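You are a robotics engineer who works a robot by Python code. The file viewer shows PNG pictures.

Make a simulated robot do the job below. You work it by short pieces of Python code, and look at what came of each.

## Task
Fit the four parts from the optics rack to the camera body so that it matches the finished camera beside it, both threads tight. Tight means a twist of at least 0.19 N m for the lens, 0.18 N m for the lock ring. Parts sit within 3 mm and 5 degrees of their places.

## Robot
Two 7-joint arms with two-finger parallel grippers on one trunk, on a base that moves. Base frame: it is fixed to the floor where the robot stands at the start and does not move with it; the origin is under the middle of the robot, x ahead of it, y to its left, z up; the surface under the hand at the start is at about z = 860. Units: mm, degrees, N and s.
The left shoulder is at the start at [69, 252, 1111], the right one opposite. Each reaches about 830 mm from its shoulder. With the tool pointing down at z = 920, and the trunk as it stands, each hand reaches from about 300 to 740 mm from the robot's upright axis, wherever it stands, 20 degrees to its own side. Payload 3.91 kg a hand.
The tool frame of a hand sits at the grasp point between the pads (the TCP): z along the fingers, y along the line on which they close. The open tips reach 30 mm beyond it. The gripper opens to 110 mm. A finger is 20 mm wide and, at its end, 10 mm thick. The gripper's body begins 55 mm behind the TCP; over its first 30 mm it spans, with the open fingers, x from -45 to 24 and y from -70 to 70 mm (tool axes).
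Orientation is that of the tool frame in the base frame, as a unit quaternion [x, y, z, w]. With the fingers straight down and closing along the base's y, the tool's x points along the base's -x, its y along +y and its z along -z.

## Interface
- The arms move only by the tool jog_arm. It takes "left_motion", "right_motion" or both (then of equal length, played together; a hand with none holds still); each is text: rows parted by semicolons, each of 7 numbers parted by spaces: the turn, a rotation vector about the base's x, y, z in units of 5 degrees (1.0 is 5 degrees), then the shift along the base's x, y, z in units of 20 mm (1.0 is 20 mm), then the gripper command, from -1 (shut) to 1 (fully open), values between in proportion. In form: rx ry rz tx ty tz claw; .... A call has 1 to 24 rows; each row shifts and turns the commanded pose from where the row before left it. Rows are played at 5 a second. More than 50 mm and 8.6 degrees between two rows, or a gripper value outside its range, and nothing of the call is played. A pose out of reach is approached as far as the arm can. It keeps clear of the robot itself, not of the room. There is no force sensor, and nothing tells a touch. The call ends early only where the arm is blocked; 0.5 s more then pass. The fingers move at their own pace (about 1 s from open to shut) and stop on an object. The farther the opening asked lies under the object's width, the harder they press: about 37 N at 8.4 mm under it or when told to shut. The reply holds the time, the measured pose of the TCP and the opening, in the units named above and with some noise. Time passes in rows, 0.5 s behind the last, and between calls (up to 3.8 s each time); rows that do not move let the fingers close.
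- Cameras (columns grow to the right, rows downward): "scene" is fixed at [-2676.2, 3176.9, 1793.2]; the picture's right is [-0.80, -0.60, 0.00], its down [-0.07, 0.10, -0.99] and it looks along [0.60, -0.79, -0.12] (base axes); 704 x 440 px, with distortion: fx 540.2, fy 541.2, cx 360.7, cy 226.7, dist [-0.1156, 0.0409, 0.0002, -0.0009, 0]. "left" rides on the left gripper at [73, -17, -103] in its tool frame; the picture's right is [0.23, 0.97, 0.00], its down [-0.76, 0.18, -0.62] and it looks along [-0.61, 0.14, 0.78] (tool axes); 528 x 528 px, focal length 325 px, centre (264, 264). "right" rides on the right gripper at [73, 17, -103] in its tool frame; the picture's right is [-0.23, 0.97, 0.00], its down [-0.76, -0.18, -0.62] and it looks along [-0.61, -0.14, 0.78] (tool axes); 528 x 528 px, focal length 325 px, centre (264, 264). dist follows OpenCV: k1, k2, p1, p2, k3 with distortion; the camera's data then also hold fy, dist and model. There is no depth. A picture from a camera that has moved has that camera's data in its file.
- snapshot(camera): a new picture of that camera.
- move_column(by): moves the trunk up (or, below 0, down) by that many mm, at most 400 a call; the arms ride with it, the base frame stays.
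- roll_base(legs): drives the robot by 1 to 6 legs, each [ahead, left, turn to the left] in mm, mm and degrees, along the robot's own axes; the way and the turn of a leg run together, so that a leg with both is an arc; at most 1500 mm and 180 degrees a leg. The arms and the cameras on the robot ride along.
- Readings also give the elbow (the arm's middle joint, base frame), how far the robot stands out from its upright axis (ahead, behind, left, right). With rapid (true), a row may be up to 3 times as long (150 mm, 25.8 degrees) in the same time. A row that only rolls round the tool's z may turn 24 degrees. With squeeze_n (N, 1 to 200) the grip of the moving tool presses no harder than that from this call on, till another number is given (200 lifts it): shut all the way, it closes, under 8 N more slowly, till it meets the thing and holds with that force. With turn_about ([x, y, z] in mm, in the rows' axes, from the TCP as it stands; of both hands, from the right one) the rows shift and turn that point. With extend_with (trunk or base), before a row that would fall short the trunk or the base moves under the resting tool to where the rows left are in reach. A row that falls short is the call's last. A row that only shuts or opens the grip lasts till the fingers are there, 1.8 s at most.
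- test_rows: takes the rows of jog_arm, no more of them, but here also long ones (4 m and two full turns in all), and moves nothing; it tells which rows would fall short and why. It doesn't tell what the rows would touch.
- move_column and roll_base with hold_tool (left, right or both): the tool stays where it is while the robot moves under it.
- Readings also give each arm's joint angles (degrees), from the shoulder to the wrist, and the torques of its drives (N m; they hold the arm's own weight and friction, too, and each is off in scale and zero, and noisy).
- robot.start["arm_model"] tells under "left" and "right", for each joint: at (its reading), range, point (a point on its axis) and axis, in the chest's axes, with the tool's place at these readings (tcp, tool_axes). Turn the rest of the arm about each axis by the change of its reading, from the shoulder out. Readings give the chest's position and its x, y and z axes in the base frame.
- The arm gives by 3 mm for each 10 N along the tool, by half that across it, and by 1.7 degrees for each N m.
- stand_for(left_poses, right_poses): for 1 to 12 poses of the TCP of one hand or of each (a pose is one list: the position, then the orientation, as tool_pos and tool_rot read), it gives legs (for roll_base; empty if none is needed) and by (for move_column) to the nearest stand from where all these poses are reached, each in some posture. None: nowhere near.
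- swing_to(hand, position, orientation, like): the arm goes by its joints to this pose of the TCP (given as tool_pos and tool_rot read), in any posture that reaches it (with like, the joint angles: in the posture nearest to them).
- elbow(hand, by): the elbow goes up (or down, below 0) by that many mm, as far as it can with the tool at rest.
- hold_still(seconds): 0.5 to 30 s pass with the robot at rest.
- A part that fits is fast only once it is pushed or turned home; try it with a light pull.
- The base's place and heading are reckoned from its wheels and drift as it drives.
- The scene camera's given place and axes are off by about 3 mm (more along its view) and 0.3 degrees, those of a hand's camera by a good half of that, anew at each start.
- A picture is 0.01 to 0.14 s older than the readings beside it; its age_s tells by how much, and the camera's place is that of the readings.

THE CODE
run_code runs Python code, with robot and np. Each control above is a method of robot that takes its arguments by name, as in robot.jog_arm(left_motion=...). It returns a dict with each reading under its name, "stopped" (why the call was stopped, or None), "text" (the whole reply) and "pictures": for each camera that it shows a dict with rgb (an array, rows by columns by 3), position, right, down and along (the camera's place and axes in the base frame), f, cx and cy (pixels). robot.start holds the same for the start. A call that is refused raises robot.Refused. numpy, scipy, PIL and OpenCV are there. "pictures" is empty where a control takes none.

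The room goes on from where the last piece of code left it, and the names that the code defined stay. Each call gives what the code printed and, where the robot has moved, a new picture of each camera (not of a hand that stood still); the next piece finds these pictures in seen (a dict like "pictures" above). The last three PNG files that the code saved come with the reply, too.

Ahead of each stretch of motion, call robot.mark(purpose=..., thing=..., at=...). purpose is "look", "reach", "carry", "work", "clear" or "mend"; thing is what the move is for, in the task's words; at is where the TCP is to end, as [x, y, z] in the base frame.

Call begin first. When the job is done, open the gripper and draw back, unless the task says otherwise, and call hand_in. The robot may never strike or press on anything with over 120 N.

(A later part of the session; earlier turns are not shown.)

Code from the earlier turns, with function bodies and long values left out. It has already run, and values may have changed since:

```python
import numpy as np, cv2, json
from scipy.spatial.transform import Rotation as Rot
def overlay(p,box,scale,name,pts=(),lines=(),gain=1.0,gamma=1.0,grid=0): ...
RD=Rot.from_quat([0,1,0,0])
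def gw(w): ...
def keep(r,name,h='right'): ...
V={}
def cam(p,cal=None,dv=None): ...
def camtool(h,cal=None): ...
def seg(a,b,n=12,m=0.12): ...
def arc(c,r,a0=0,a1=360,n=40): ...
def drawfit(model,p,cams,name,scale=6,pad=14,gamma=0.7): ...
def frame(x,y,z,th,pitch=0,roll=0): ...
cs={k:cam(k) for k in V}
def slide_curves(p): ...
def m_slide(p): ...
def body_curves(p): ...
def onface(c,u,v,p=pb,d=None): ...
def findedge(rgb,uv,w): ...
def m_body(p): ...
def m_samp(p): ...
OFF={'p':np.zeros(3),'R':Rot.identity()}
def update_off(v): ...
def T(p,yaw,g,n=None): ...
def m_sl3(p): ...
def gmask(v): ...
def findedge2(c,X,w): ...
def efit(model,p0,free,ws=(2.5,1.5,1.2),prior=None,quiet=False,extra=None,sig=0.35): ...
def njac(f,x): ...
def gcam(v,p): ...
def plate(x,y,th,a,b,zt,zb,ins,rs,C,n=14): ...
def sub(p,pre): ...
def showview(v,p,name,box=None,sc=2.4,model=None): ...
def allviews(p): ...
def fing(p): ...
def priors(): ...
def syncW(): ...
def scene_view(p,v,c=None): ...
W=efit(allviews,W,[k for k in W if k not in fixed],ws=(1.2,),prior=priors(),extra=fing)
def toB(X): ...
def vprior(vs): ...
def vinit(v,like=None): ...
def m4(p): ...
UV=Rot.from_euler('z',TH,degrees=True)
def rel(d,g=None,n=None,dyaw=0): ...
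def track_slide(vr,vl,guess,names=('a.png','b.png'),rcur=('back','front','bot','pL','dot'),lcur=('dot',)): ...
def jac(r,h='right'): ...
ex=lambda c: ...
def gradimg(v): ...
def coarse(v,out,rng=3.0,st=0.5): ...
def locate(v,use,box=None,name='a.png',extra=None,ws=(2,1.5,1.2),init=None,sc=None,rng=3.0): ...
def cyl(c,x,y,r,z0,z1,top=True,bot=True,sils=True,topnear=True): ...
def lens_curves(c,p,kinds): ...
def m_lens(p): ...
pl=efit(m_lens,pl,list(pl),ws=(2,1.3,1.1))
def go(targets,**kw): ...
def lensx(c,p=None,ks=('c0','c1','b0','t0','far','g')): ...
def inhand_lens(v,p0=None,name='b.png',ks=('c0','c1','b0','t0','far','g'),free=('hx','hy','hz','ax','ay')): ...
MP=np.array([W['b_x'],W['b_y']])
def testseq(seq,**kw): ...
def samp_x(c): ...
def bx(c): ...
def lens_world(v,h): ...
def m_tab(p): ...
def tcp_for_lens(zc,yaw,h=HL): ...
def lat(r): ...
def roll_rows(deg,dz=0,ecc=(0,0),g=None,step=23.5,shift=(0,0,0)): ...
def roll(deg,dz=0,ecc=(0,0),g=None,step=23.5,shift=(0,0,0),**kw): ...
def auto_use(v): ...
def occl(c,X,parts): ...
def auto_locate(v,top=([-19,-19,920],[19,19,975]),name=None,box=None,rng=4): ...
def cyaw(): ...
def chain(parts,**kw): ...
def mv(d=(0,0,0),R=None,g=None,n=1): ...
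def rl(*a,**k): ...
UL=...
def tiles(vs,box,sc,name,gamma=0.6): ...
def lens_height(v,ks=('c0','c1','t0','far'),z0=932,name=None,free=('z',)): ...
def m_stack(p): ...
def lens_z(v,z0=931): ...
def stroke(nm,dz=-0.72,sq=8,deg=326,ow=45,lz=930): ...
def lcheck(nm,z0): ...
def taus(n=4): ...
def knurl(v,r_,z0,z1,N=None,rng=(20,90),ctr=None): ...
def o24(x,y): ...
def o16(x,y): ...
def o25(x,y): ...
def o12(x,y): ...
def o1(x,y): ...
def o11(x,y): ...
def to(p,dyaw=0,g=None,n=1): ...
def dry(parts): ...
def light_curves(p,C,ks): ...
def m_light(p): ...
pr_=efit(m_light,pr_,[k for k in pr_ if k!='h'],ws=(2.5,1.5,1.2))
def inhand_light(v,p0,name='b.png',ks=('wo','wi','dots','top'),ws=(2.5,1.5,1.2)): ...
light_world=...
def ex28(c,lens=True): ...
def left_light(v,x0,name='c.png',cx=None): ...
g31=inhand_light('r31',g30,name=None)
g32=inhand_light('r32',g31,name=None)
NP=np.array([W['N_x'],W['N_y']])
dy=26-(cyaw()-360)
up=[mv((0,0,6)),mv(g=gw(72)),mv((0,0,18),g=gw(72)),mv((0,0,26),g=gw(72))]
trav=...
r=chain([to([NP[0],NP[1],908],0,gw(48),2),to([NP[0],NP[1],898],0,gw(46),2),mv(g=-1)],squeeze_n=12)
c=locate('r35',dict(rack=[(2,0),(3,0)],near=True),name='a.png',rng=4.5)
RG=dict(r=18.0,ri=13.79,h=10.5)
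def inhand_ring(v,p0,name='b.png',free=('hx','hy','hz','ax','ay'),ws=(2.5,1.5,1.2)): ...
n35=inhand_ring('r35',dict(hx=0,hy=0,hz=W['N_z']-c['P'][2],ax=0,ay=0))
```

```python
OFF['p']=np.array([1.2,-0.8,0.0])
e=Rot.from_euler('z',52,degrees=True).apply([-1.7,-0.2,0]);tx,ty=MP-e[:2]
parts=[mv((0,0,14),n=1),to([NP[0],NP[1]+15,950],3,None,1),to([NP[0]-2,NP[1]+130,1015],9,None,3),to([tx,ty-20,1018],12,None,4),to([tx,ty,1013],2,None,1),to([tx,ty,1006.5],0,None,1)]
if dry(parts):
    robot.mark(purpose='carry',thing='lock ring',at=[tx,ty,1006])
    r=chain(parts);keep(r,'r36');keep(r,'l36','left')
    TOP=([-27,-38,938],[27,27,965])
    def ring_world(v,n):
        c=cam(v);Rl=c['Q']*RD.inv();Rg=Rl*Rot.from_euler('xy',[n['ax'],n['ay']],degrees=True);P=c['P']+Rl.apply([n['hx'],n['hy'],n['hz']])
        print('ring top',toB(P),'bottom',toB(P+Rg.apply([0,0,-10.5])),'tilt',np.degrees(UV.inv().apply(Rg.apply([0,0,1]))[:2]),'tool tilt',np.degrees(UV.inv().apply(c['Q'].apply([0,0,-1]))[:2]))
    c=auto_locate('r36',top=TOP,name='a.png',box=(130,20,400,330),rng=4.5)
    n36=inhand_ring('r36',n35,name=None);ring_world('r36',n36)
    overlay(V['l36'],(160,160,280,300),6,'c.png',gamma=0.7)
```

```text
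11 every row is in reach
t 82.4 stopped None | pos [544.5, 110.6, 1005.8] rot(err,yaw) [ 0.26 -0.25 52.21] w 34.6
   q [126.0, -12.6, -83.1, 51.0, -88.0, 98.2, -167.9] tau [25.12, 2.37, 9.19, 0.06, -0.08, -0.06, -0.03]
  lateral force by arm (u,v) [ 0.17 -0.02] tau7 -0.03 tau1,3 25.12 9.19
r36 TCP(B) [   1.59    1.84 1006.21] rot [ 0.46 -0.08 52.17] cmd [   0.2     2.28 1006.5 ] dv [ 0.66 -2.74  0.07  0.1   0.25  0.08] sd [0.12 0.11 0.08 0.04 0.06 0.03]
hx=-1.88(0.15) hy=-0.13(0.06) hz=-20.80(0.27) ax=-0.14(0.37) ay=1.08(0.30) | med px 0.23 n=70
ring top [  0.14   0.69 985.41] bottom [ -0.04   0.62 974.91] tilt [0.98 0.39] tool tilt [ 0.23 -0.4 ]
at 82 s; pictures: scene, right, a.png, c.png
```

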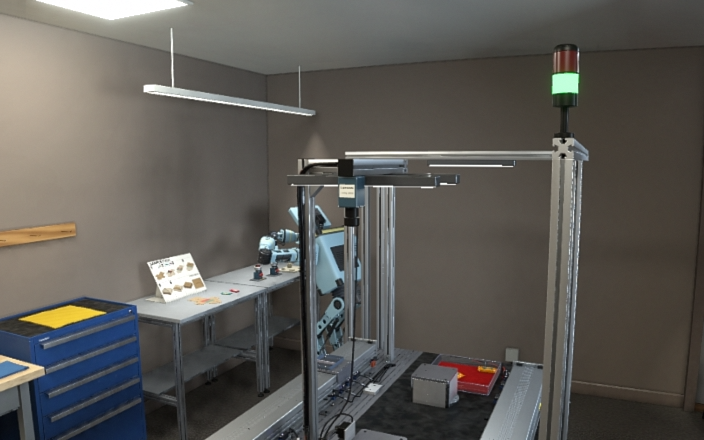

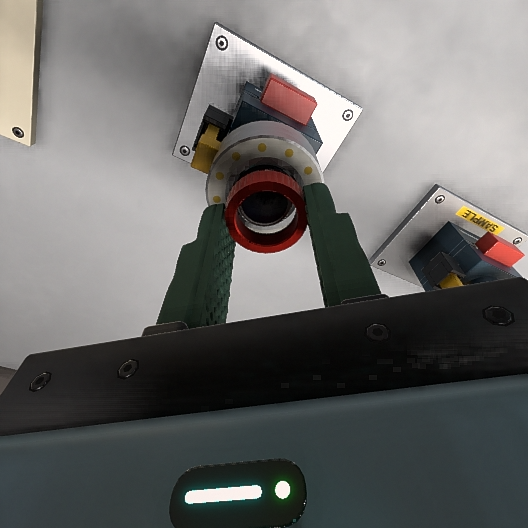

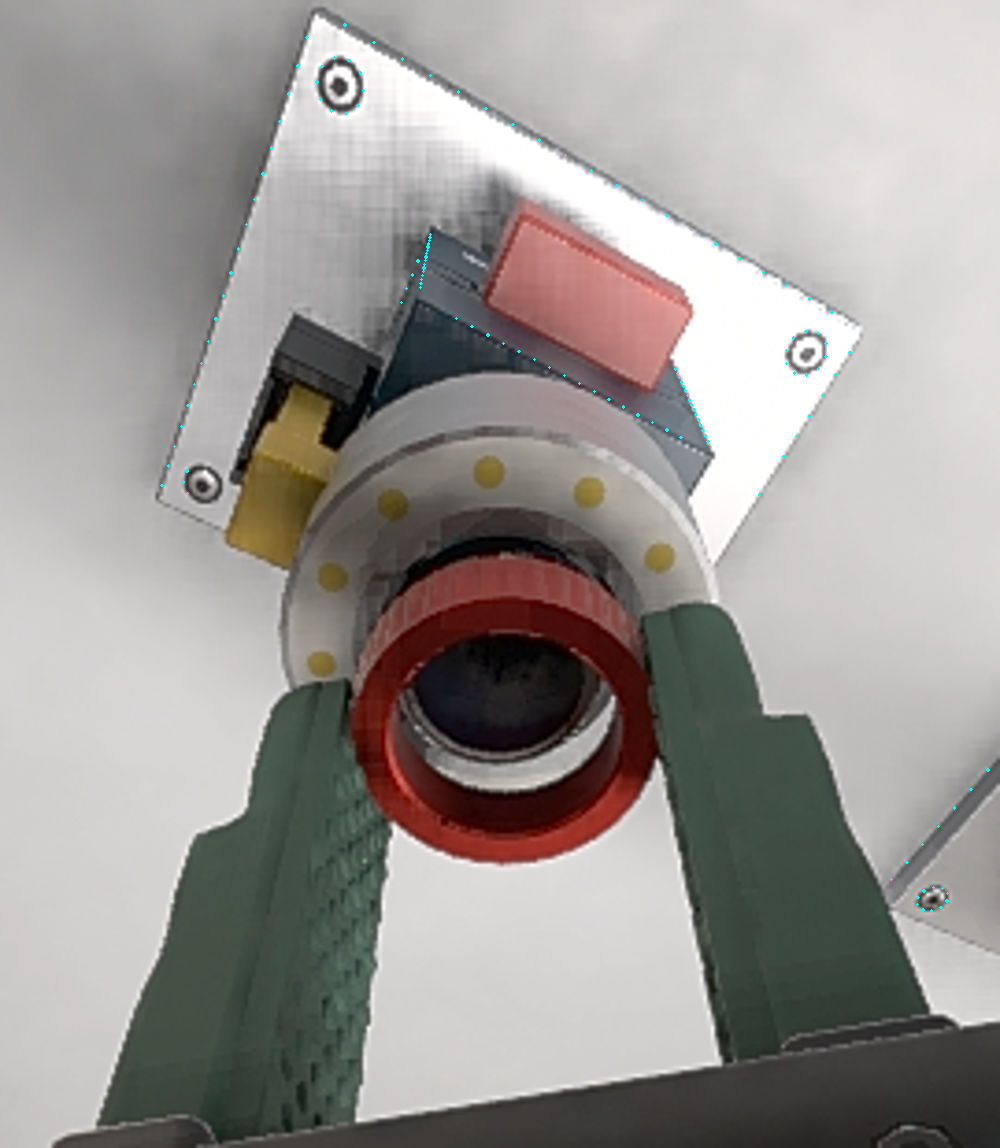

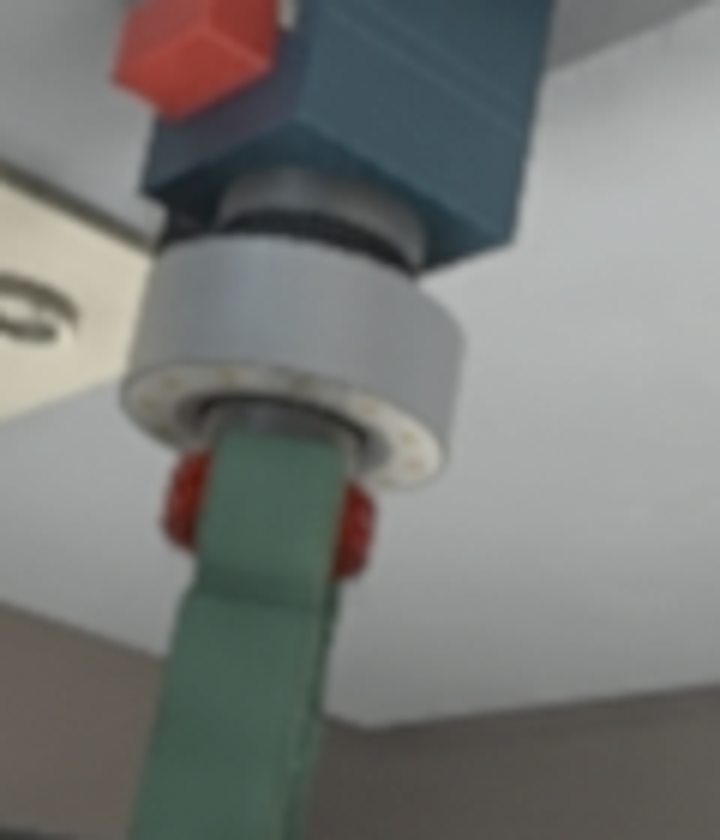

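```python
robot.mark(purpose='work',thing='lock ring',at=[MP[0],MP[1],997])
r=chain([mv((-0.15,-0.65,-2),n=1),mv((0,0,-5),n=3)])
keep(r,'r37')
c=auto_locate('r37',top=TOP,name='a.png',box=(130,20,400,330),rng=4.5)
n37=inhand_ring('r37',n36,name=None);ring_world('r37',n37)
```

```text
t 83.5 stopped None | pos [543.7, 108.1, 999.0] rot(err,yaw) [ 0.26 -0.25 52.21] w 34.6
   q [125.4, -12.1, -83.5, 52.0, -88.3, 97.6, -167.5] tau [24.93, 1.78, 9.18, 0.41, 0.08, 0.0, -0.01]
  lateral force by arm (u,v) [-0.58  0.23] tau7 -0.01 tau1,3 24.93 9.18
r37 TCP(B) [  1.05   0.95 999.28] rot [ 0.45 -0.17 52.14] cmd [  0.05   1.63 999.5 ] dv [-0.49 -1.96  0.11  0.12  0.19  0.19] sd [0.1  0.1  0.08 0.04 0.05 0.03]
hx=-1.85(0.14) hy=-0.04(0.06) hz=-20.79(0.27) ax=0.13(0.43) ay=0.85(0.30) | med px 0.30 n=69
ring top [ -0.42  -0.09 978.48] bottom [ -0.59  -0.09 967.98] tilt [ 0.9  -0.01] tool tilt [ 0.16 -0.45]
at 84 s; pictures: scene, right, a.png
```

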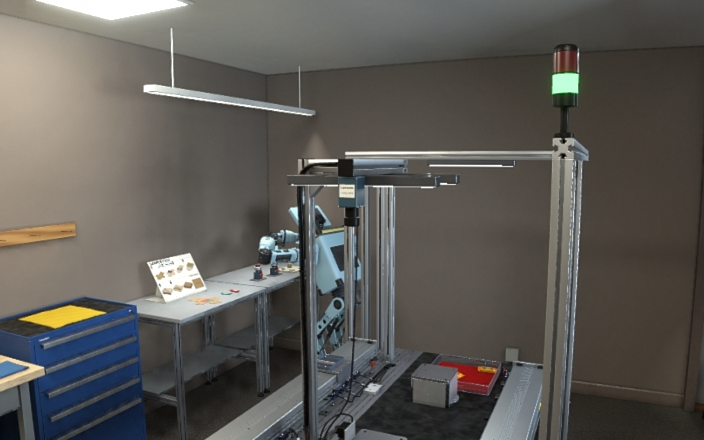

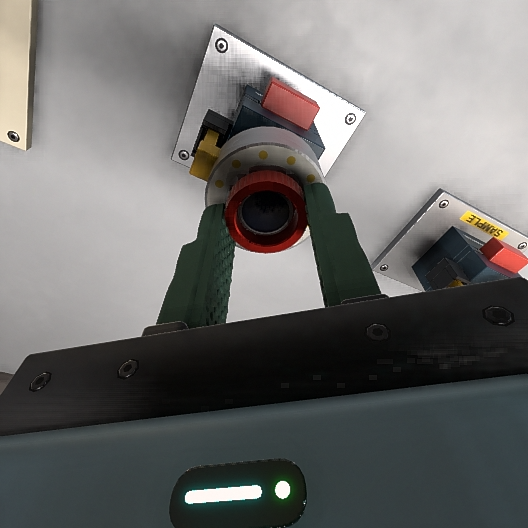

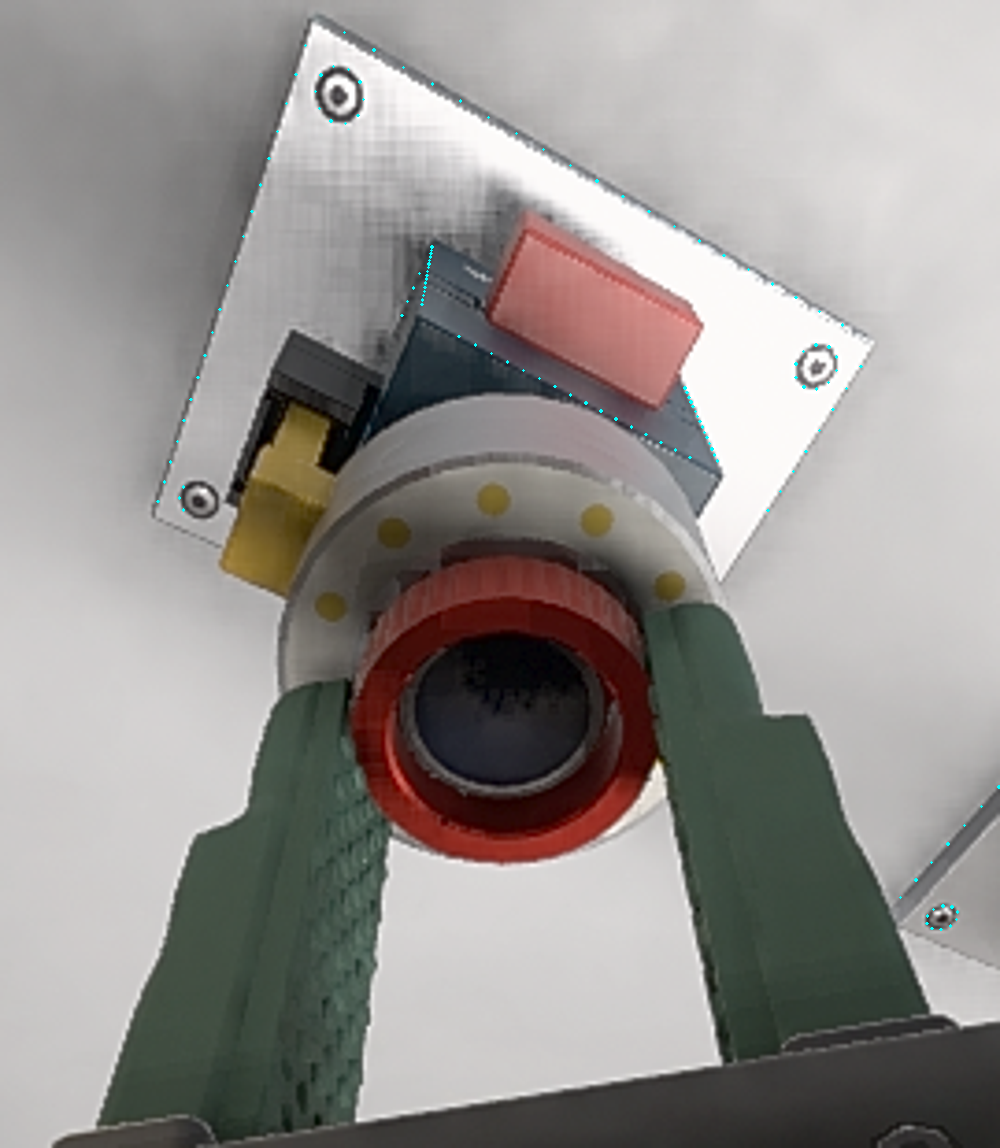

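```python
r=chain([mv((0.2,0,-3.8),n=3)])
keep(r,'r38');keep(r,'l38','left')
c=auto_locate('r38',top=TOP,name=None,rng=4.5)
n38=inhand_ring('r38',n37,name=None);ring_world('r38',n38)
```

```text
t 84.3 stopped None | pos [544.9, 109.6, 997.3] rot(err,yaw) [ 0.   -0.26 52.05] w 34.6
   q [125.2, -12.0, -83.6, 52.0, -88.4, 97.4, -167.5] tau [21.86, 0.23, 7.54, -0.51, 0.0, 0.0, -0.06]
  lateral force by arm (u,v) [-0.29 -0.  ] tau7 -0.06 tau1,3 21.86 7.54
r38 TCP(B) [  1.17   0.66 997.81] rot [ 0.41 -0.17 52.13] cmd [  0.25   1.63 995.7 ] dv [ 0.28 -1.61  1.47  0.17  0.26  0.07] sd [0.1  0.1  0.08 0.04 0.05 0.03]
hx=-1.89(0.13) hy=-0.09(0.06) hz=-20.81(0.25) ax=0.17(0.36) ay=1.26(0.29) | med px 0.16 n=65
ring top [ -0.27  -0.46 976.99] bottom [ -0.49  -0.5  966.49] tilt [1.2  0.24] tool tilt [ 0.12 -0.42]
at 84 s; pictures: scene
```

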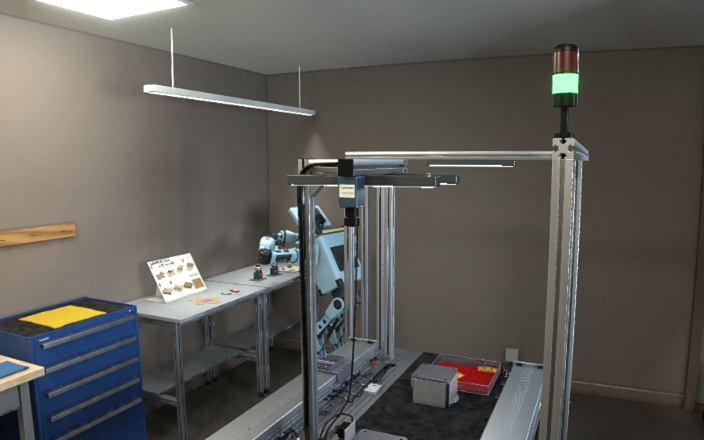

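```python
try:
    r=chain([rl(-326,dz=-0.4,ecc=(-1.65,-0.1))])
except robot.Refused as e:
    print('refused',e)
keep(r,'r39');keep(r,'l39','left')
c=auto_locate('r39',top=TOP,name='a.png',box=(130,20,400,330),rng=4.5)
n39=inhand_ring('r39',n38,name=None);ring_world('r39',n39)
tiles(['l38','l39'],(175,200,250,260),9,'b.png',gamma=0.7)
```

```text
t 87.6 stopped None | pos [543.3, 110.9, 996.4] rot(err,yaw) [ 0.48  0.18 86.35] w 34.6
   q [127.0, -12.4, -87.2, 51.3, -84.3, 95.9, 157.8] tau [24.73, 2.61, 7.41, -1.65, -0.65, -0.03, -0.04]
  lateral force by arm (u,v) [ 2.13 -1.76] tau7 -0.04 tau1,3 24.73 7.41
r39 TCP(B) [  0.39   1.38 997.05] rot [ 0.41  0.2  86.3 ] cmd [ -0.59   2.11 995.3 ] dv [ 0.08 -2.74  0.95 -0.04  0.08  0.09] sd [0.25 0.17 0.18 0.07 0.11 0.04]
hx=-1.77(0.13) hy=-0.03(0.06) hz=-20.34(0.25) ax=-0.43(0.38) ay=0.84(0.30) | med px 0.26 n=69
ring top [ -0.24  -0.35 976.72] bottom [ -0.29  -0.54 966.23] tilt [0.27 1.  ] tool tilt [0.45 0.07]
at 88 s; pictures: scene, right, a.png, b.png
```

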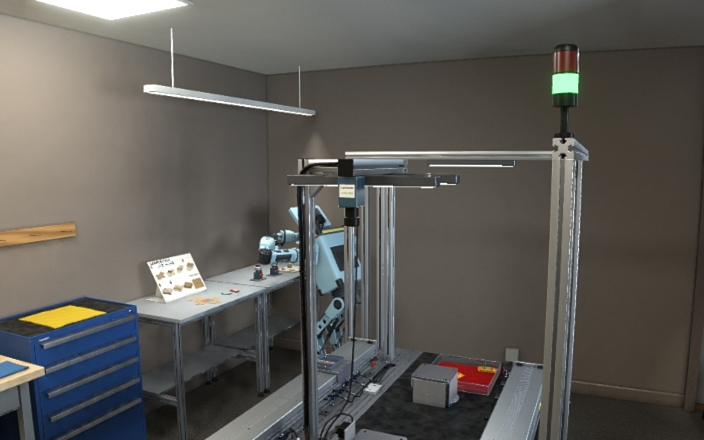

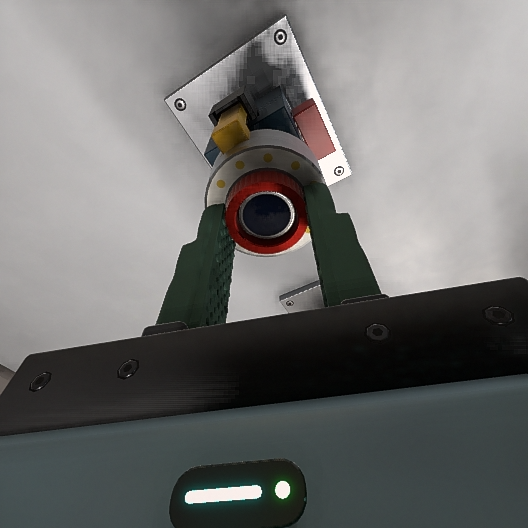

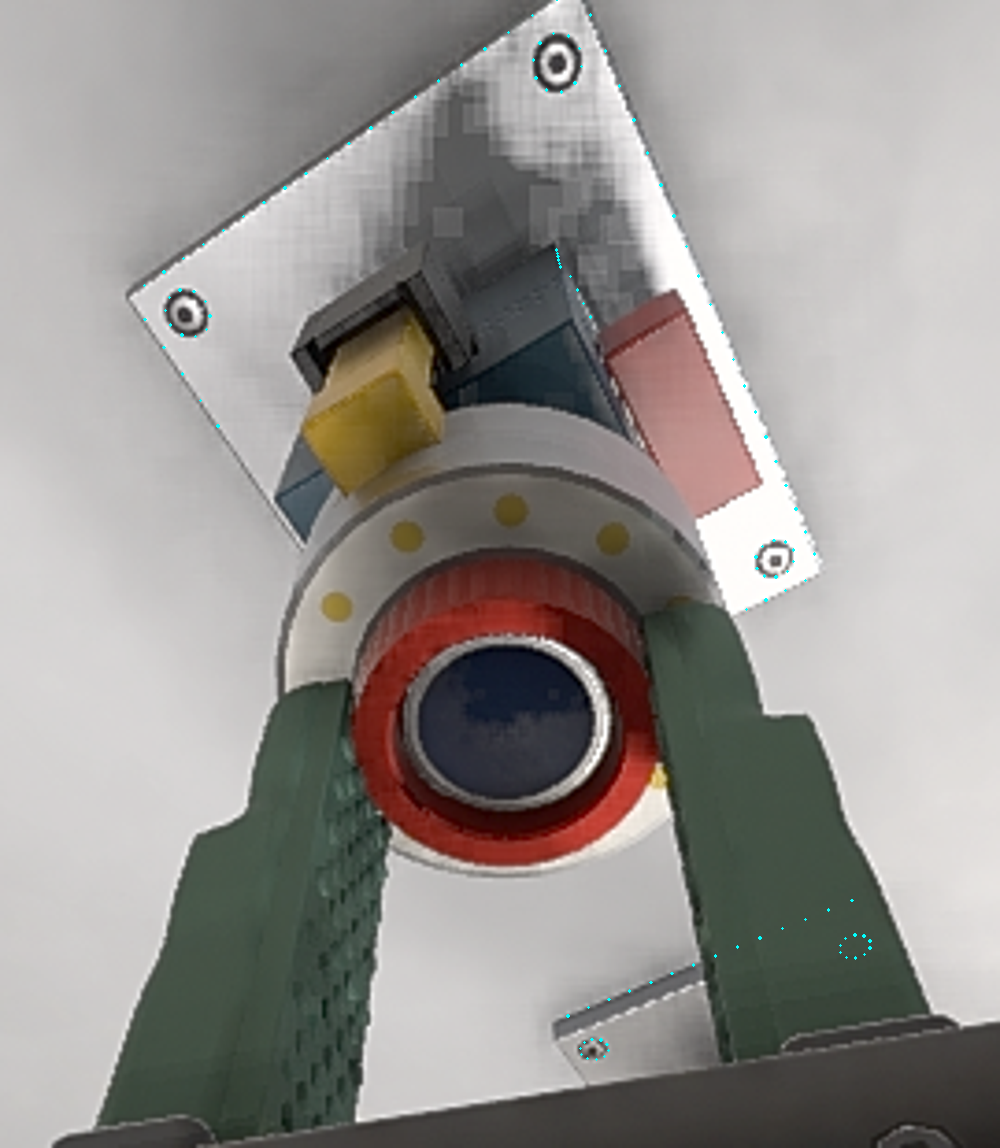

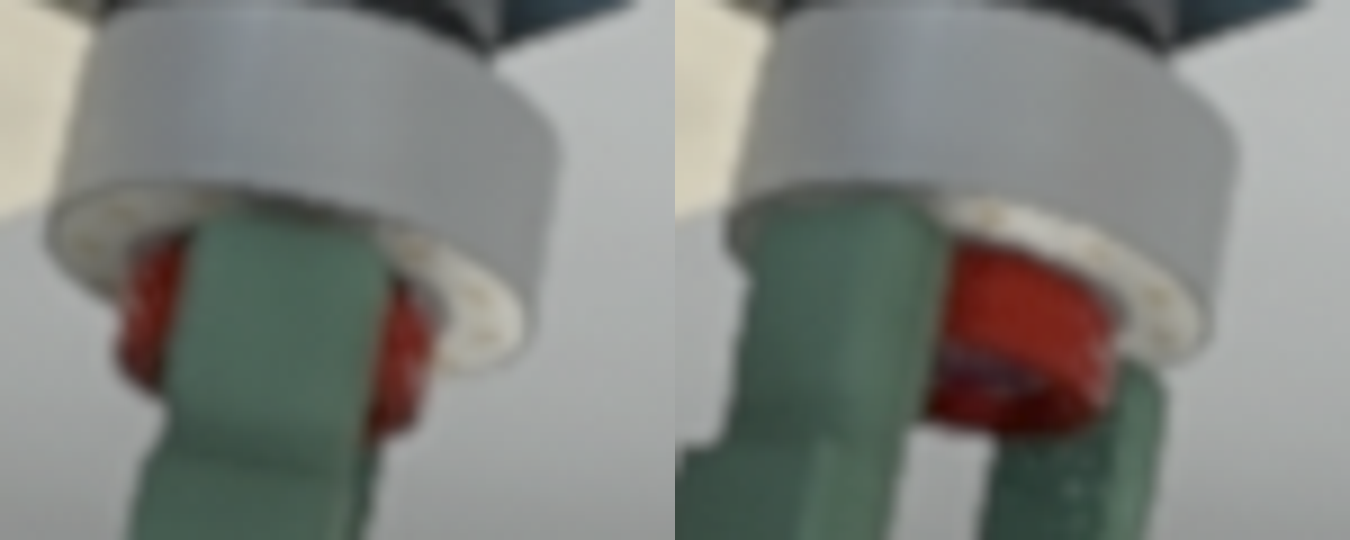

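```python
def ring_z(v,z0=976):
    c=gcam(v,W);C=c['position'];az=np.degrees(np.arctan2(C[1]-MP[1],C[0]-MP[0]))
    def m(p):
        o=[MP[0],MP[1],p['z']];o2=[MP[0],MP[1],p['z']-10.5]
        return [(c,X) for X in [arc(o,RG['r'],az+110,az+250,16),arc(o,RG['r'],az-65,az+65,14),arc(o2,RG['r'],az-65,az+65,14)]]
    def m2(p):return [(c,arc([MP[0],MP[1],p['z']],pl['rg'],az+90,az+270,20))]
    a=efit(m,dict(z=z0),['z'],ws=(2.5,1.5),quiet=True)['z'];b=efit(m2,dict(z=970.8),['z'],ws=(2.5,1.5),quiet=True)['z']
    print(v,'ring top %.2f lens top %.2f diff %.2f'%(a,b,a-b));return a
def rstroke(nm,shift=(0,0,0),up=0.6,dz=-0.6,sq=8,deg=326,z0=976):
    chain([mv((0,0,up),g=gw(43)),rl(deg,shift=shift)])
    r=chain([mv(g=-1),rl(-deg,dz=dz)],squeeze_n=sq)
    keep(r,'r'+nm);keep(r,'l'+nm,'left');auto_locate('r'+nm,top=TOP,name=None,rng=4.5);ring_z('r'+nm,z0);return r
ring_z('r38',977);ring_z('r39',976.5)
r=rstroke('40',shift=(-0.4,-1.2,0),up=1.7,z0=975.8)
tiles(['l39','l40'],(175,200,250,260),9,'b.png',gamma=0.7)
```

```text
r38 ring top 975.96 lens top 970.95 diff 5.01
r39 ring top 975.82 lens top 971.47 diff 4.35
t 91.1 stopped None | pos [543.0, 107.9, 998.3] rot(err,yaw) [ 0.41  0.05 52.31] w 42.3
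   q [125.2, -11.9, -83.5, 52.2, -88.2, 97.8, -167.7] tau [25.55, 1.09, 8.85, -0.26, 0.03, -0.02, -0.05]
  lateral force by arm (u,v) [-0.35  0.16] tau7 -0.05 tau1,3 25.55 8.85
t 95.1 stopped None | pos [542.0, 107.1, 996.0] rot(err,yaw) [ 0.24  0.09 85.87] w 34.7
   q [127.2, -11.6, -87.5, 52.6, -84.1, 95.7, 158.8] tau [26.99, 2.49, 10.27, -1.58, -0.27, -0.43, -0.03]
  lateral force by arm (u,v) [1.9  0.78] tau7 -0.03 tau1,3 26.99 10.27
r40 TCP(B) [ -0.32  -1.93 997.92] rot [ 0.35  0.26 85.9 ] cmd [ -0.99   0.91 996.4 ] dv [ 0.92 -2.53  1.11 -0.17  0.07  0.01] sd [0.23 0.19 0.2  0.08 0.1  0.05]
r40 ring top 975.14 lens top 971.74 diff 3.40
at 95 s; pictures: scene, right, b.png
```

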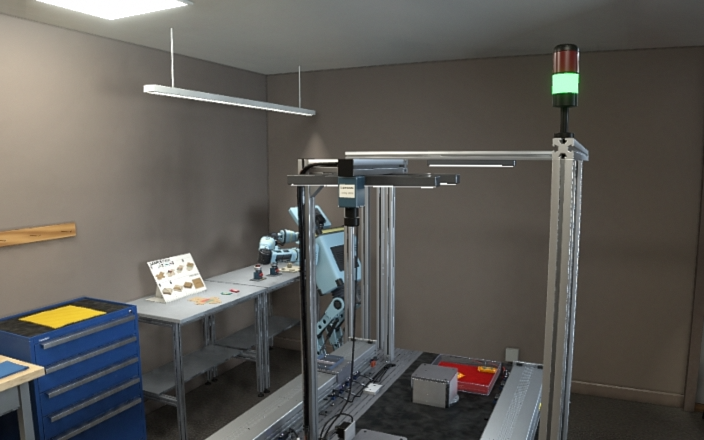

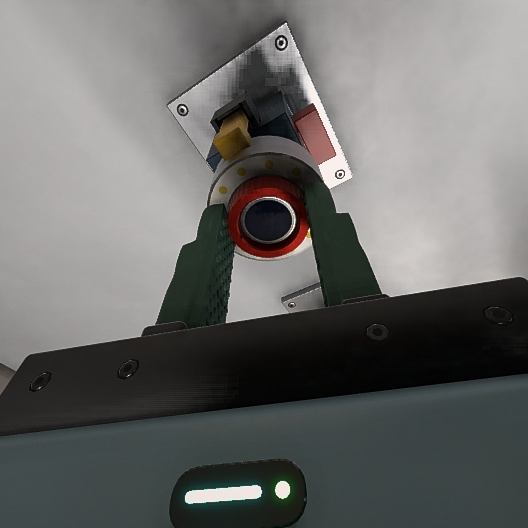

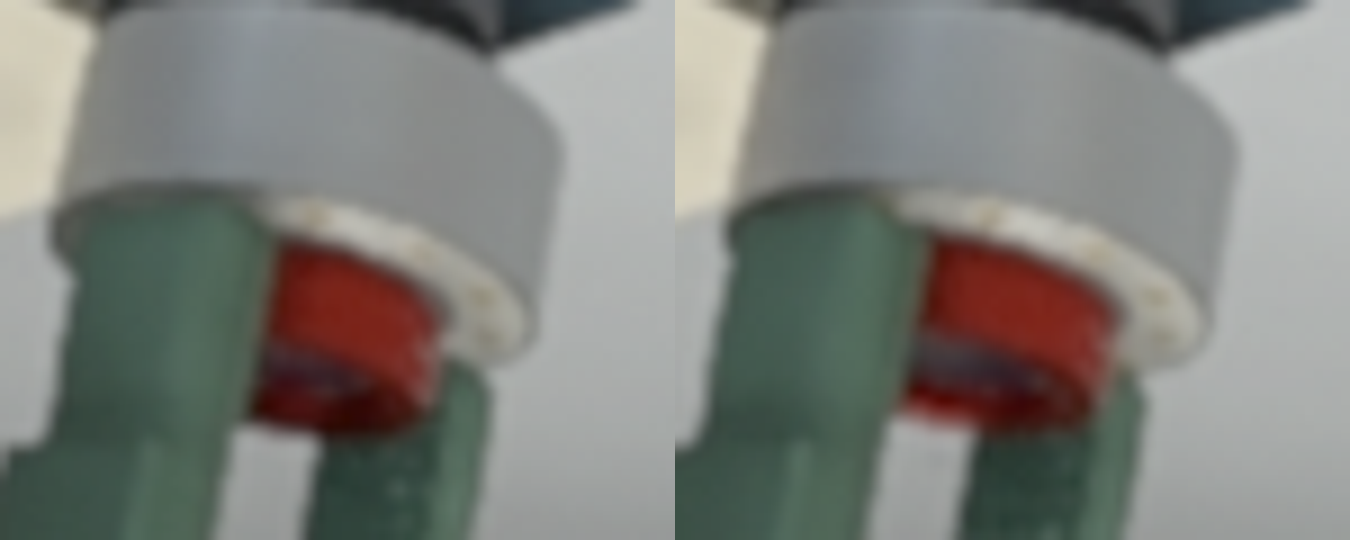

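```python
r=rstroke('41',shift=(0,0.6,0),up=0.2,z0=974.5)
tiles(['l40','l41'],(175,200,250,260),9,'b.png',gamma=0.7)
```

```text
t 98.8 stopped None | pos [545.4, 108.8, 997.5] rot(err,yaw) [ 0.62 -0.05 52.62] w 42.5
   q [125.1, -12.0, -83.5, 51.9, -88.1, 97.5, -168.2] tau [25.37, 0.85, 9.39, -0.68, -0.03, 0.13, -0.09]
  lateral force by arm (u,v) [-0.56 -0.55] tau7 -0.09 tau1,3 25.37 9.39
t 102.6 stopped None | pos [543.2, 108.6, 996.5] rot(err,yaw) [ 0.65  0.02 86.11] w 34.6
   q [127.0, -12.1, -87.4, 51.5, -83.9, 95.9, 158.0] tau [27.76, 1.24, 10.07, -1.36, -0.45, -0.77, 0.06]
  lateral force by arm (u,v) [3.52 1.46] tau7 0.06 tau1,3 27.76 10.07
r41 TCP(B) [  0.19  -0.91 997.17] rot [ 0.76  0.16 86.  ] cmd [ -0.99   1.51 996.  ] dv [ 1.03 -2.32  1.51 -0.05  0.05 -0.11] sd [0.25 0.19 0.19 0.08 0.11 0.05]
r41 ring top 974.15 lens top 971.35 diff 2.80
at 103 s; pictures: scene, b.png
```

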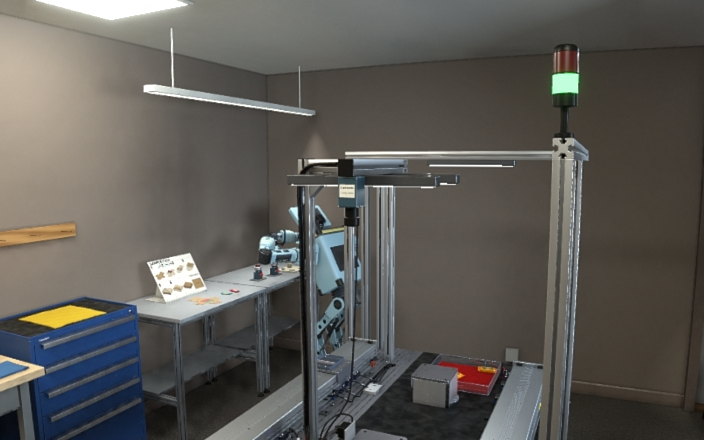

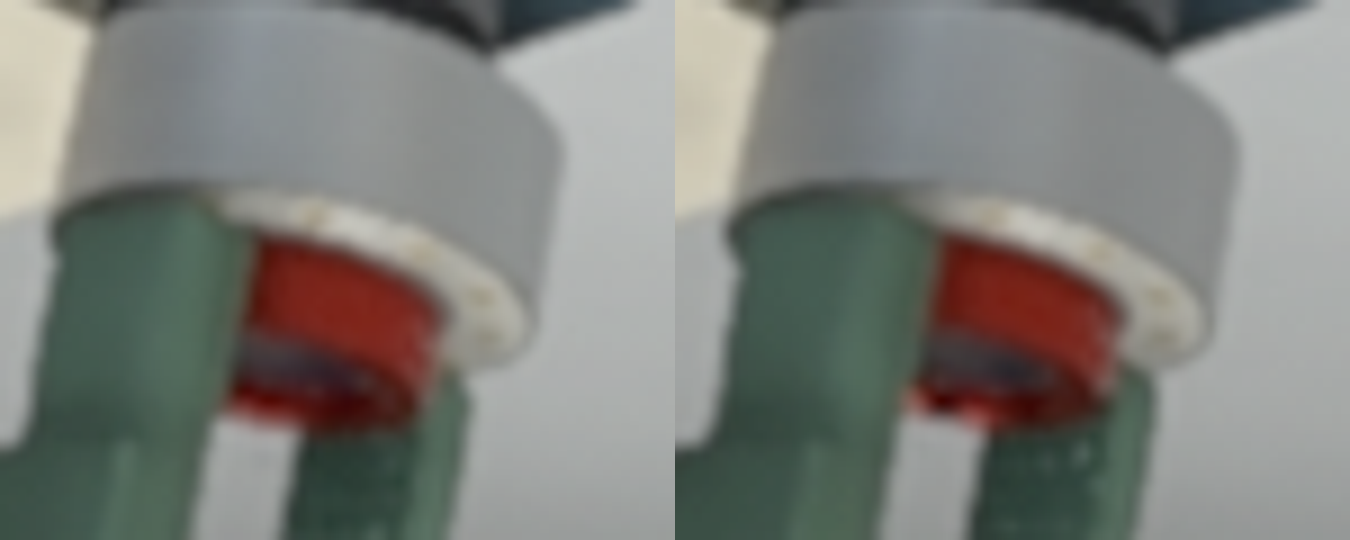

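```python
r=chain([mv((0,0,0),g=gw(43)),rl(140,shift=(-0.4,-0.3,0)),mv(g=-1),rl(-45,step=9)],squeeze_n=22)
keep(r,'r42');auto_locate('r42',top=TOP,name='a.png',box=(130,20,400,330),rng=4.5);ring_z('r42',974)
knurl('r42',18,965.5,972)
```

```text
t 107.2 stopped None | pos [543.4, 107.6, 997.3] rot(err,yaw) [   0.57   -0.01 -178.74] w 35.1
   q [126.5, -12.1, -86.0, 51.9, -86.1, 96.9, 63.3] tau [29.54, 2.11, 11.13, -0.73, -0.18, 0.02, -0.09]
  lateral force by arm (u,v) [ 0.3  -0.59] tau7 -0.09 tau1,3 29.54 11.13
r42 TCP(B) [  1.76  -0.54 997.17] rot [   0.55    0.05 -178.76] cmd [ -1.39   1.21 996.  ] dv [ 2.56 -1.42 -0.24  0.09 -0.12  0.  ] sd [0.11 0.1  0.07 0.03 0.05 0.02]
r42 ring top 973.94 lens top 971.21 diff 2.73
r42 N 38 amp 845 world phase deg 7.41 of 9.47 hand yaw -178.76
at 107 s; pictures: scene, right, a.png
```

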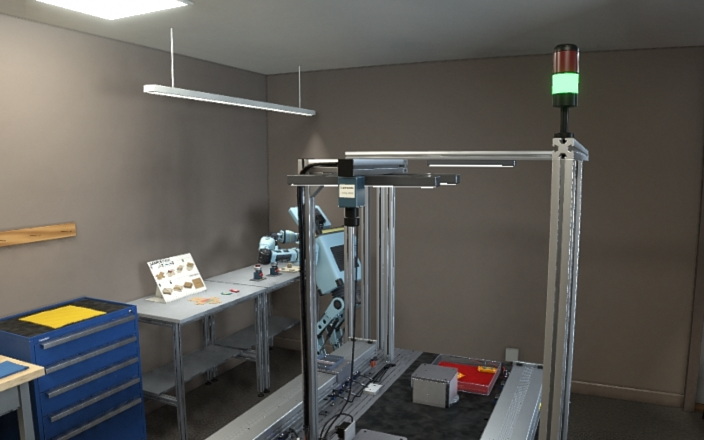

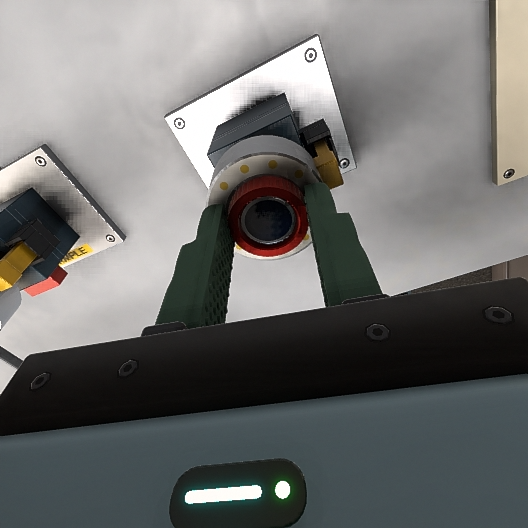

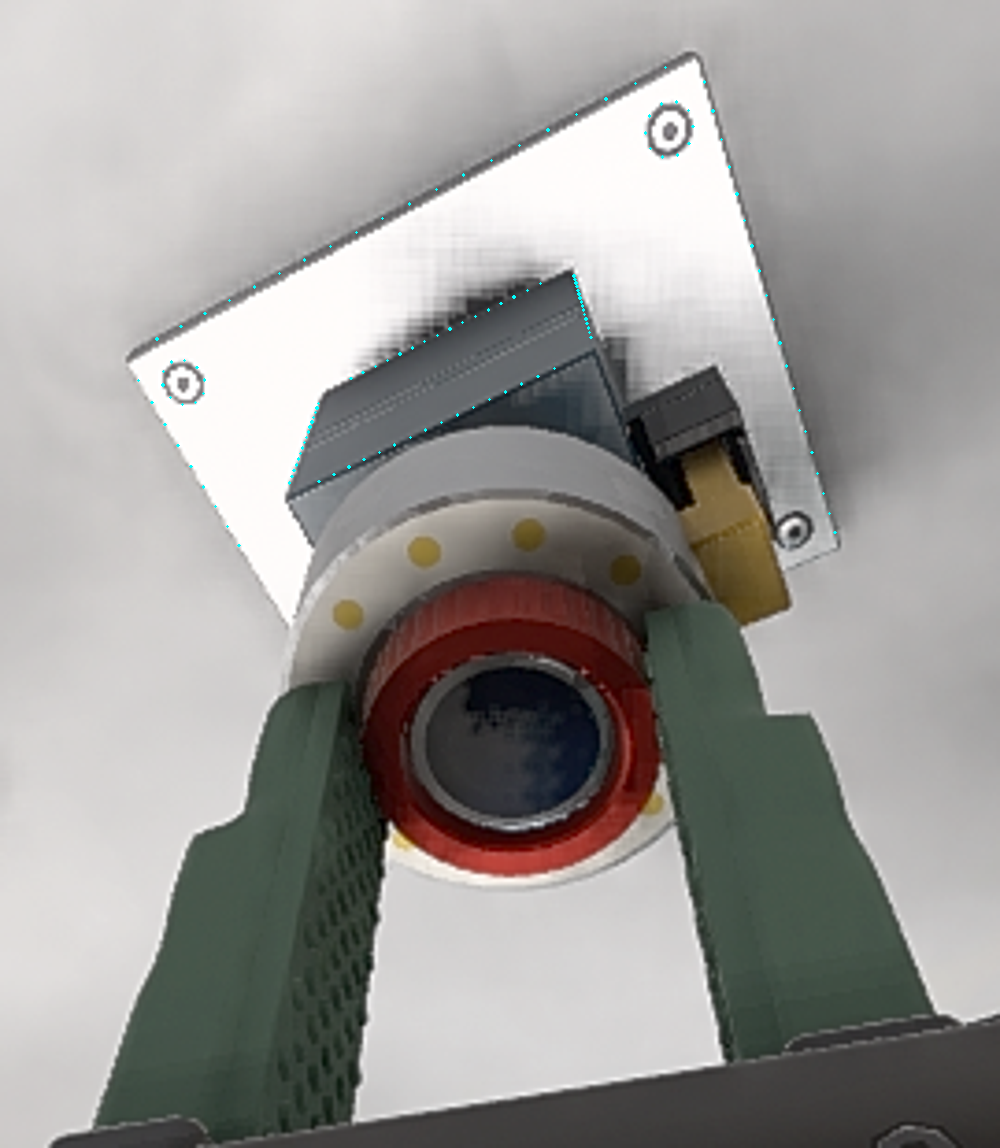

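```python
r=chain([rl(-95,step=12,dz=-1.3)])
keep(r,'r43');keep(r,'l43','left');auto_locate('r43',top=TOP,name=None,rng=4.5);ring_z('r43',974)
for v in ['r41','r42','r43']:knurl(v,18,965.5,972,rng=(30,60))
```

```text
t 109.5 stopped None | pos [544.0, 106.5, 996.2] rot(err,yaw) [ 0.23  0.25 86.03] w 33.9
   q [127.2, -11.8, -87.4, 52.2, -84.1, 95.8, 158.3] tau [25.16, 1.13, 8.96, -1.34, -0.31, -0.5, 0.18]
  lateral force by arm (u,v) [2.24 0.91] tau7 0.18 tau1,3 25.16 8.96
r43 TCP(B) [ -0.38  -1.31 998.16] rot [ 0.28  0.37 85.99] cmd [ -1.39   1.21 994.7 ] dv [ 1.23 -3.72  0.71 -0.24  0.01 -0.06] sd [0.22 0.21 0.2  0.09 0.1  0.05]
r43 ring top 974.47 lens top 971.78 diff 2.70
r41 N 36 amp 863 world phase deg 9.18 of 10.00 hand yaw 86.00
r42 N 38 amp 845 world phase deg 7.41 of 9.47 hand yaw -178.76
r43 N 36 amp 648 world phase deg 4.40 of 10.00 hand yaw 85.99
at 110 s; pictures: scene, right
```

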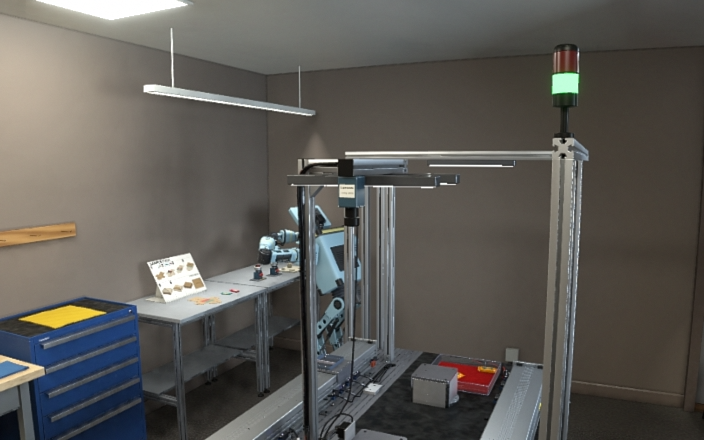

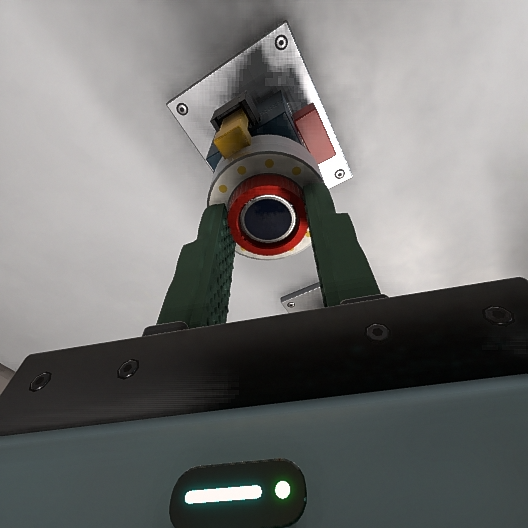

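```python
r=chain([mv(g=-1),rl(-4,step=4)],squeeze_n=30)
keep(r,'r44');auto_locate('r44',top=TOP,name=None,rng=4.5);knurl('r44',18,965.5,972,N=36)
```

```text
t 110.2 stopped None | pos [544.0, 106.6, 996.2] rot(err,yaw) [ 0.31  0.18 82.62] w 33.8
   q [127.2, -11.8, -87.5, 52.2, -84.0, 95.8, 161.8] tau [25.66, 2.55, 8.35, -0.74, -0.22, -0.59, 0.18]
  lateral force by arm (u,v) [2.17 1.49] tau7 0.18 tau1,3 25.66 8.35
r44 TCP(B) [ -0.13  -1.16 997.82] rot [ 0.4   0.33 82.8 ] cmd [ -1.39   1.21 994.7 ] dv [ 2.34 -2.91 -0.48 -0.17  0.05  0.12] sd [0.17 0.19 0.19 0.09 0.08 0.05]
r44 N 36 amp 657 world phase deg 1.59 of 10.00 hand yaw 82.80
at 110 s; pictures: scene, right
```

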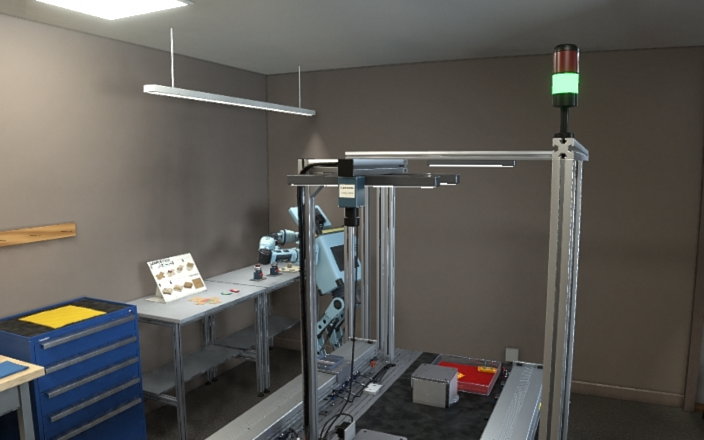

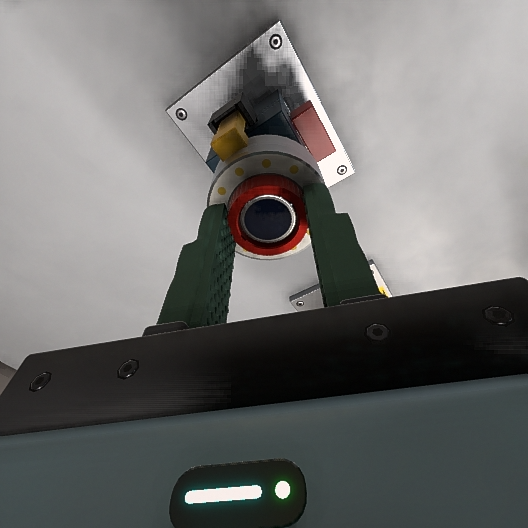

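```python
r=chain([mv((0,0,1.3),g=gw(42)),rl(70),mv(g=-1),rl(-15,step=5)],squeeze_n=30)
keep(r,'r45');auto_locate('r45',top=TOP,name=None,rng=4.5);knurl('r45',18,965.5,972,N=36);ring_z('r45',974)
```

```text
t 113.1 stopped None | pos [543.5, 106.6, 998.3] rot(err,yaw) [  0.44  -0.2  137.55] w 33.8
   q [126.7, -11.8, -86.4, 52.0, -85.1, 96.5, 106.8] tau [25.28, 1.07, 9.12, -0.92, -0.1, 0.05, 0.21]
  lateral force by arm (u,v) [-0.08 -0.47] tau7 0.21 tau1,3 25.28 9.12
r45 TCP(B) [  0.7   -2.12 998.93] rot [  0.37   0.18 137.64] cmd [ -1.39   1.21 996.  ] dv [ 2.18 -2.85  0.97 -0.25 -0.31  0.08] sd [0.31 0.19 0.19 0.08 0.13 0.05]
r45 N 36 amp 2911 world phase deg 8.54 of 10.00 hand yaw 137.64
r45 ring top 974.52 lens top 971.90 diff 2.61
at 113 s; pictures: scene, right
```

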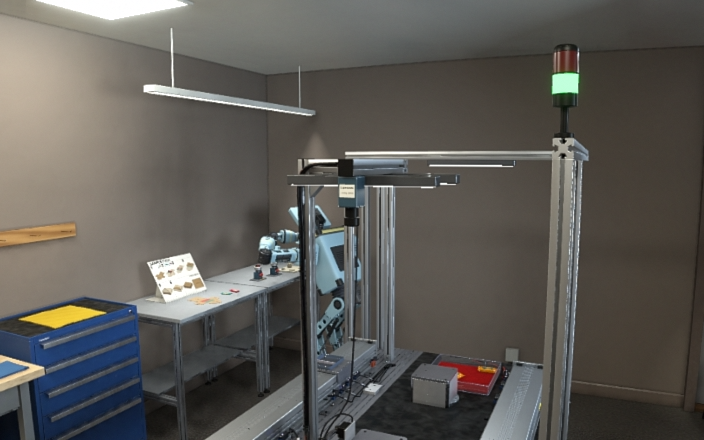

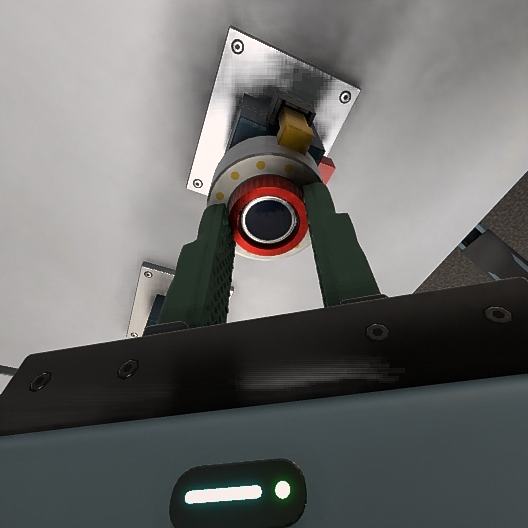

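```python
r=chain([rl(-13,step=4.5)])
keep(r,'r46');auto_locate('r46',top=TOP,name=None,rng=4.5);knurl('r46',18,965.5,972,N=36);ring_z('r46',974)
```

```text
t 114.1 stopped None | pos [543.2, 106.7, 998.3] rot(err,yaw) [  0.61   0.06 124.97] w 33.8
   q [126.9, -12.1, -86.7, 51.6, -84.8, 96.5, 119.2] tau [25.27, 0.4, 8.67, 0.07, -0.01, -0.6, 0.28]
  lateral force by arm (u,v) [1.45 2.12] tau7 0.28 tau1,3 25.27 8.67
r46 TCP(B) [  0.55  -2.54 998.75] rot [  0.51   0.13 124.94] cmd [ -1.39   1.21 996.  ] dv [ 1.94 -3.64  1.32 -0.08 -0.11  0.  ] sd [0.32 0.21 0.22 0.09 0.13 0.05]
r46 N 36 amp 1938 world phase deg 7.74 of 10.00 hand yaw 124.94
r46 ring top 973.47 lens top 970.92 diff 2.55
at 114 s; pictures: scene, right
```

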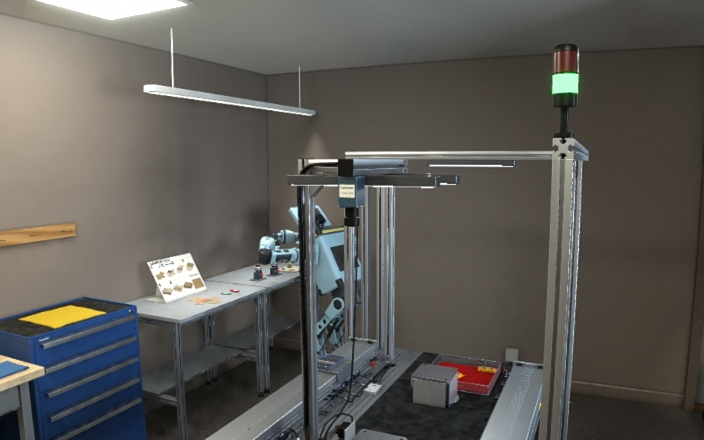

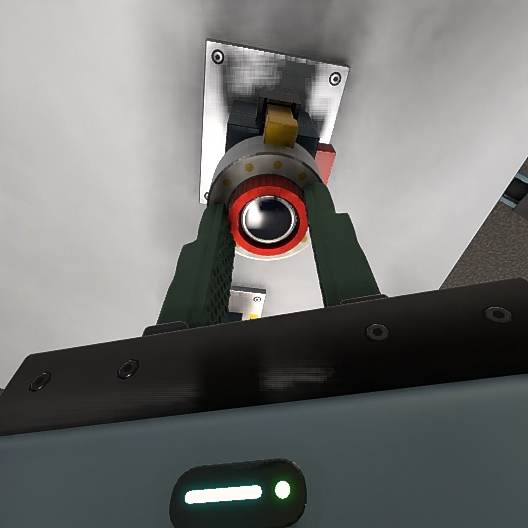

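```python
OFF['p']=np.array([1.2,-0.8,0.0])
parts=[mv(g=gw(56)),mv((0,0,20),g=gw(80)),mv((-3,-6,32),g=1),to([520,20,1095],0,1,3)]
if dry(parts):
    robot.mark(purpose='clear',thing='lock ring',at=[520,20,1095])
    r=chain(parts,squeeze_n=200);keep(r,'r47');keep(r,'l47','left')
    overlay(V['l47'],(150,0,510,270),3.4,'b.png',gamma=0.7)
    overlay(V['r47'],(170,60,400,330),4,'a.png',gamma=0.7)
    cs['l47']=locate('l47',UL,name=None,init='l1')
    def m_st(p):
        c=cs['l47'];C=c['position'];x,y=p['x'],p['y'];az=np.degrees(np.arctan2(C[1]-y,C[0]-x))
        return [(c,X) for X in [arc([x,y,p['zn']],W['N_r'],az+110,az+250,16),arc([x,y,p['zl']],pr_['wo'],az-70,az+70,16),arc([x,y,p['zlb']],28.8,az-60,az+60,16),arc([x,y,p['znb']],W['N_r'],az-60,az+60,12)]]
    for nm,(x,y) in [('mine',MP),('sample',(W['S_x'],W['S_y']))]:
        print(nm,end=' ');efit(m_st,dict(x=x,y=y,zn=973,zl=962.5,zlb=940,znb=962.5),['zn','zl','zlb','znb'],ws=(2,1.5))
    cs['l7']=cs['l47'];cs['r14']=gcam('r45',W)
    pt=efit(lambda p:[o for o in m_tab(p) if o[0] is cs['l47']],dict(gap=1.0,v=0,tz=908.5,h=15.5),['gap','tz','h'])
```

```text
6 every row is in reach
t 116.2 stopped None | pos [520.6, 20.3, 1097.7] rot(err,yaw) [  0.41  -0.04 123.95] w 110.1
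   q [136.0, 4.2, -83.5, 70.7, -75.9, 103.0, 125.3] tau [24.1, 1.65, 10.53, -1.57, 0.09, 0.12, -0.12]
  lateral force by arm (u,v) [-0.95 -0.24] tau7 -0.12 tau1,3 24.1 10.53
l47 TCP(B) [ -95.18  188.73 1046.78] rot [  0.08 -35.11 -41.93] cmd [ -43.98  -77.39 1095.  ] dv [-0.8   0.99 -0.66  0.04 -0.09  0.08] sd [0.25 0.14 0.2  0.04 0.08 0.03]
mine zn=972.62(0.12) zl=961.85(0.12) zlb=939.55(0.12) znb=962.45(0.12) | med px 0.09 n=61
sample zn=973.16(0.09) zl=962.26(0.08) zlb=939.92(0.08) znb=962.03(0.09) | med px 0.10 n=64
gap=0.89(0.11) tz=907.43(0.12) h=13.78(0.20) | med px 0.25 n=71
at 116 s; pictures: scene, right, b.png, a.png
```

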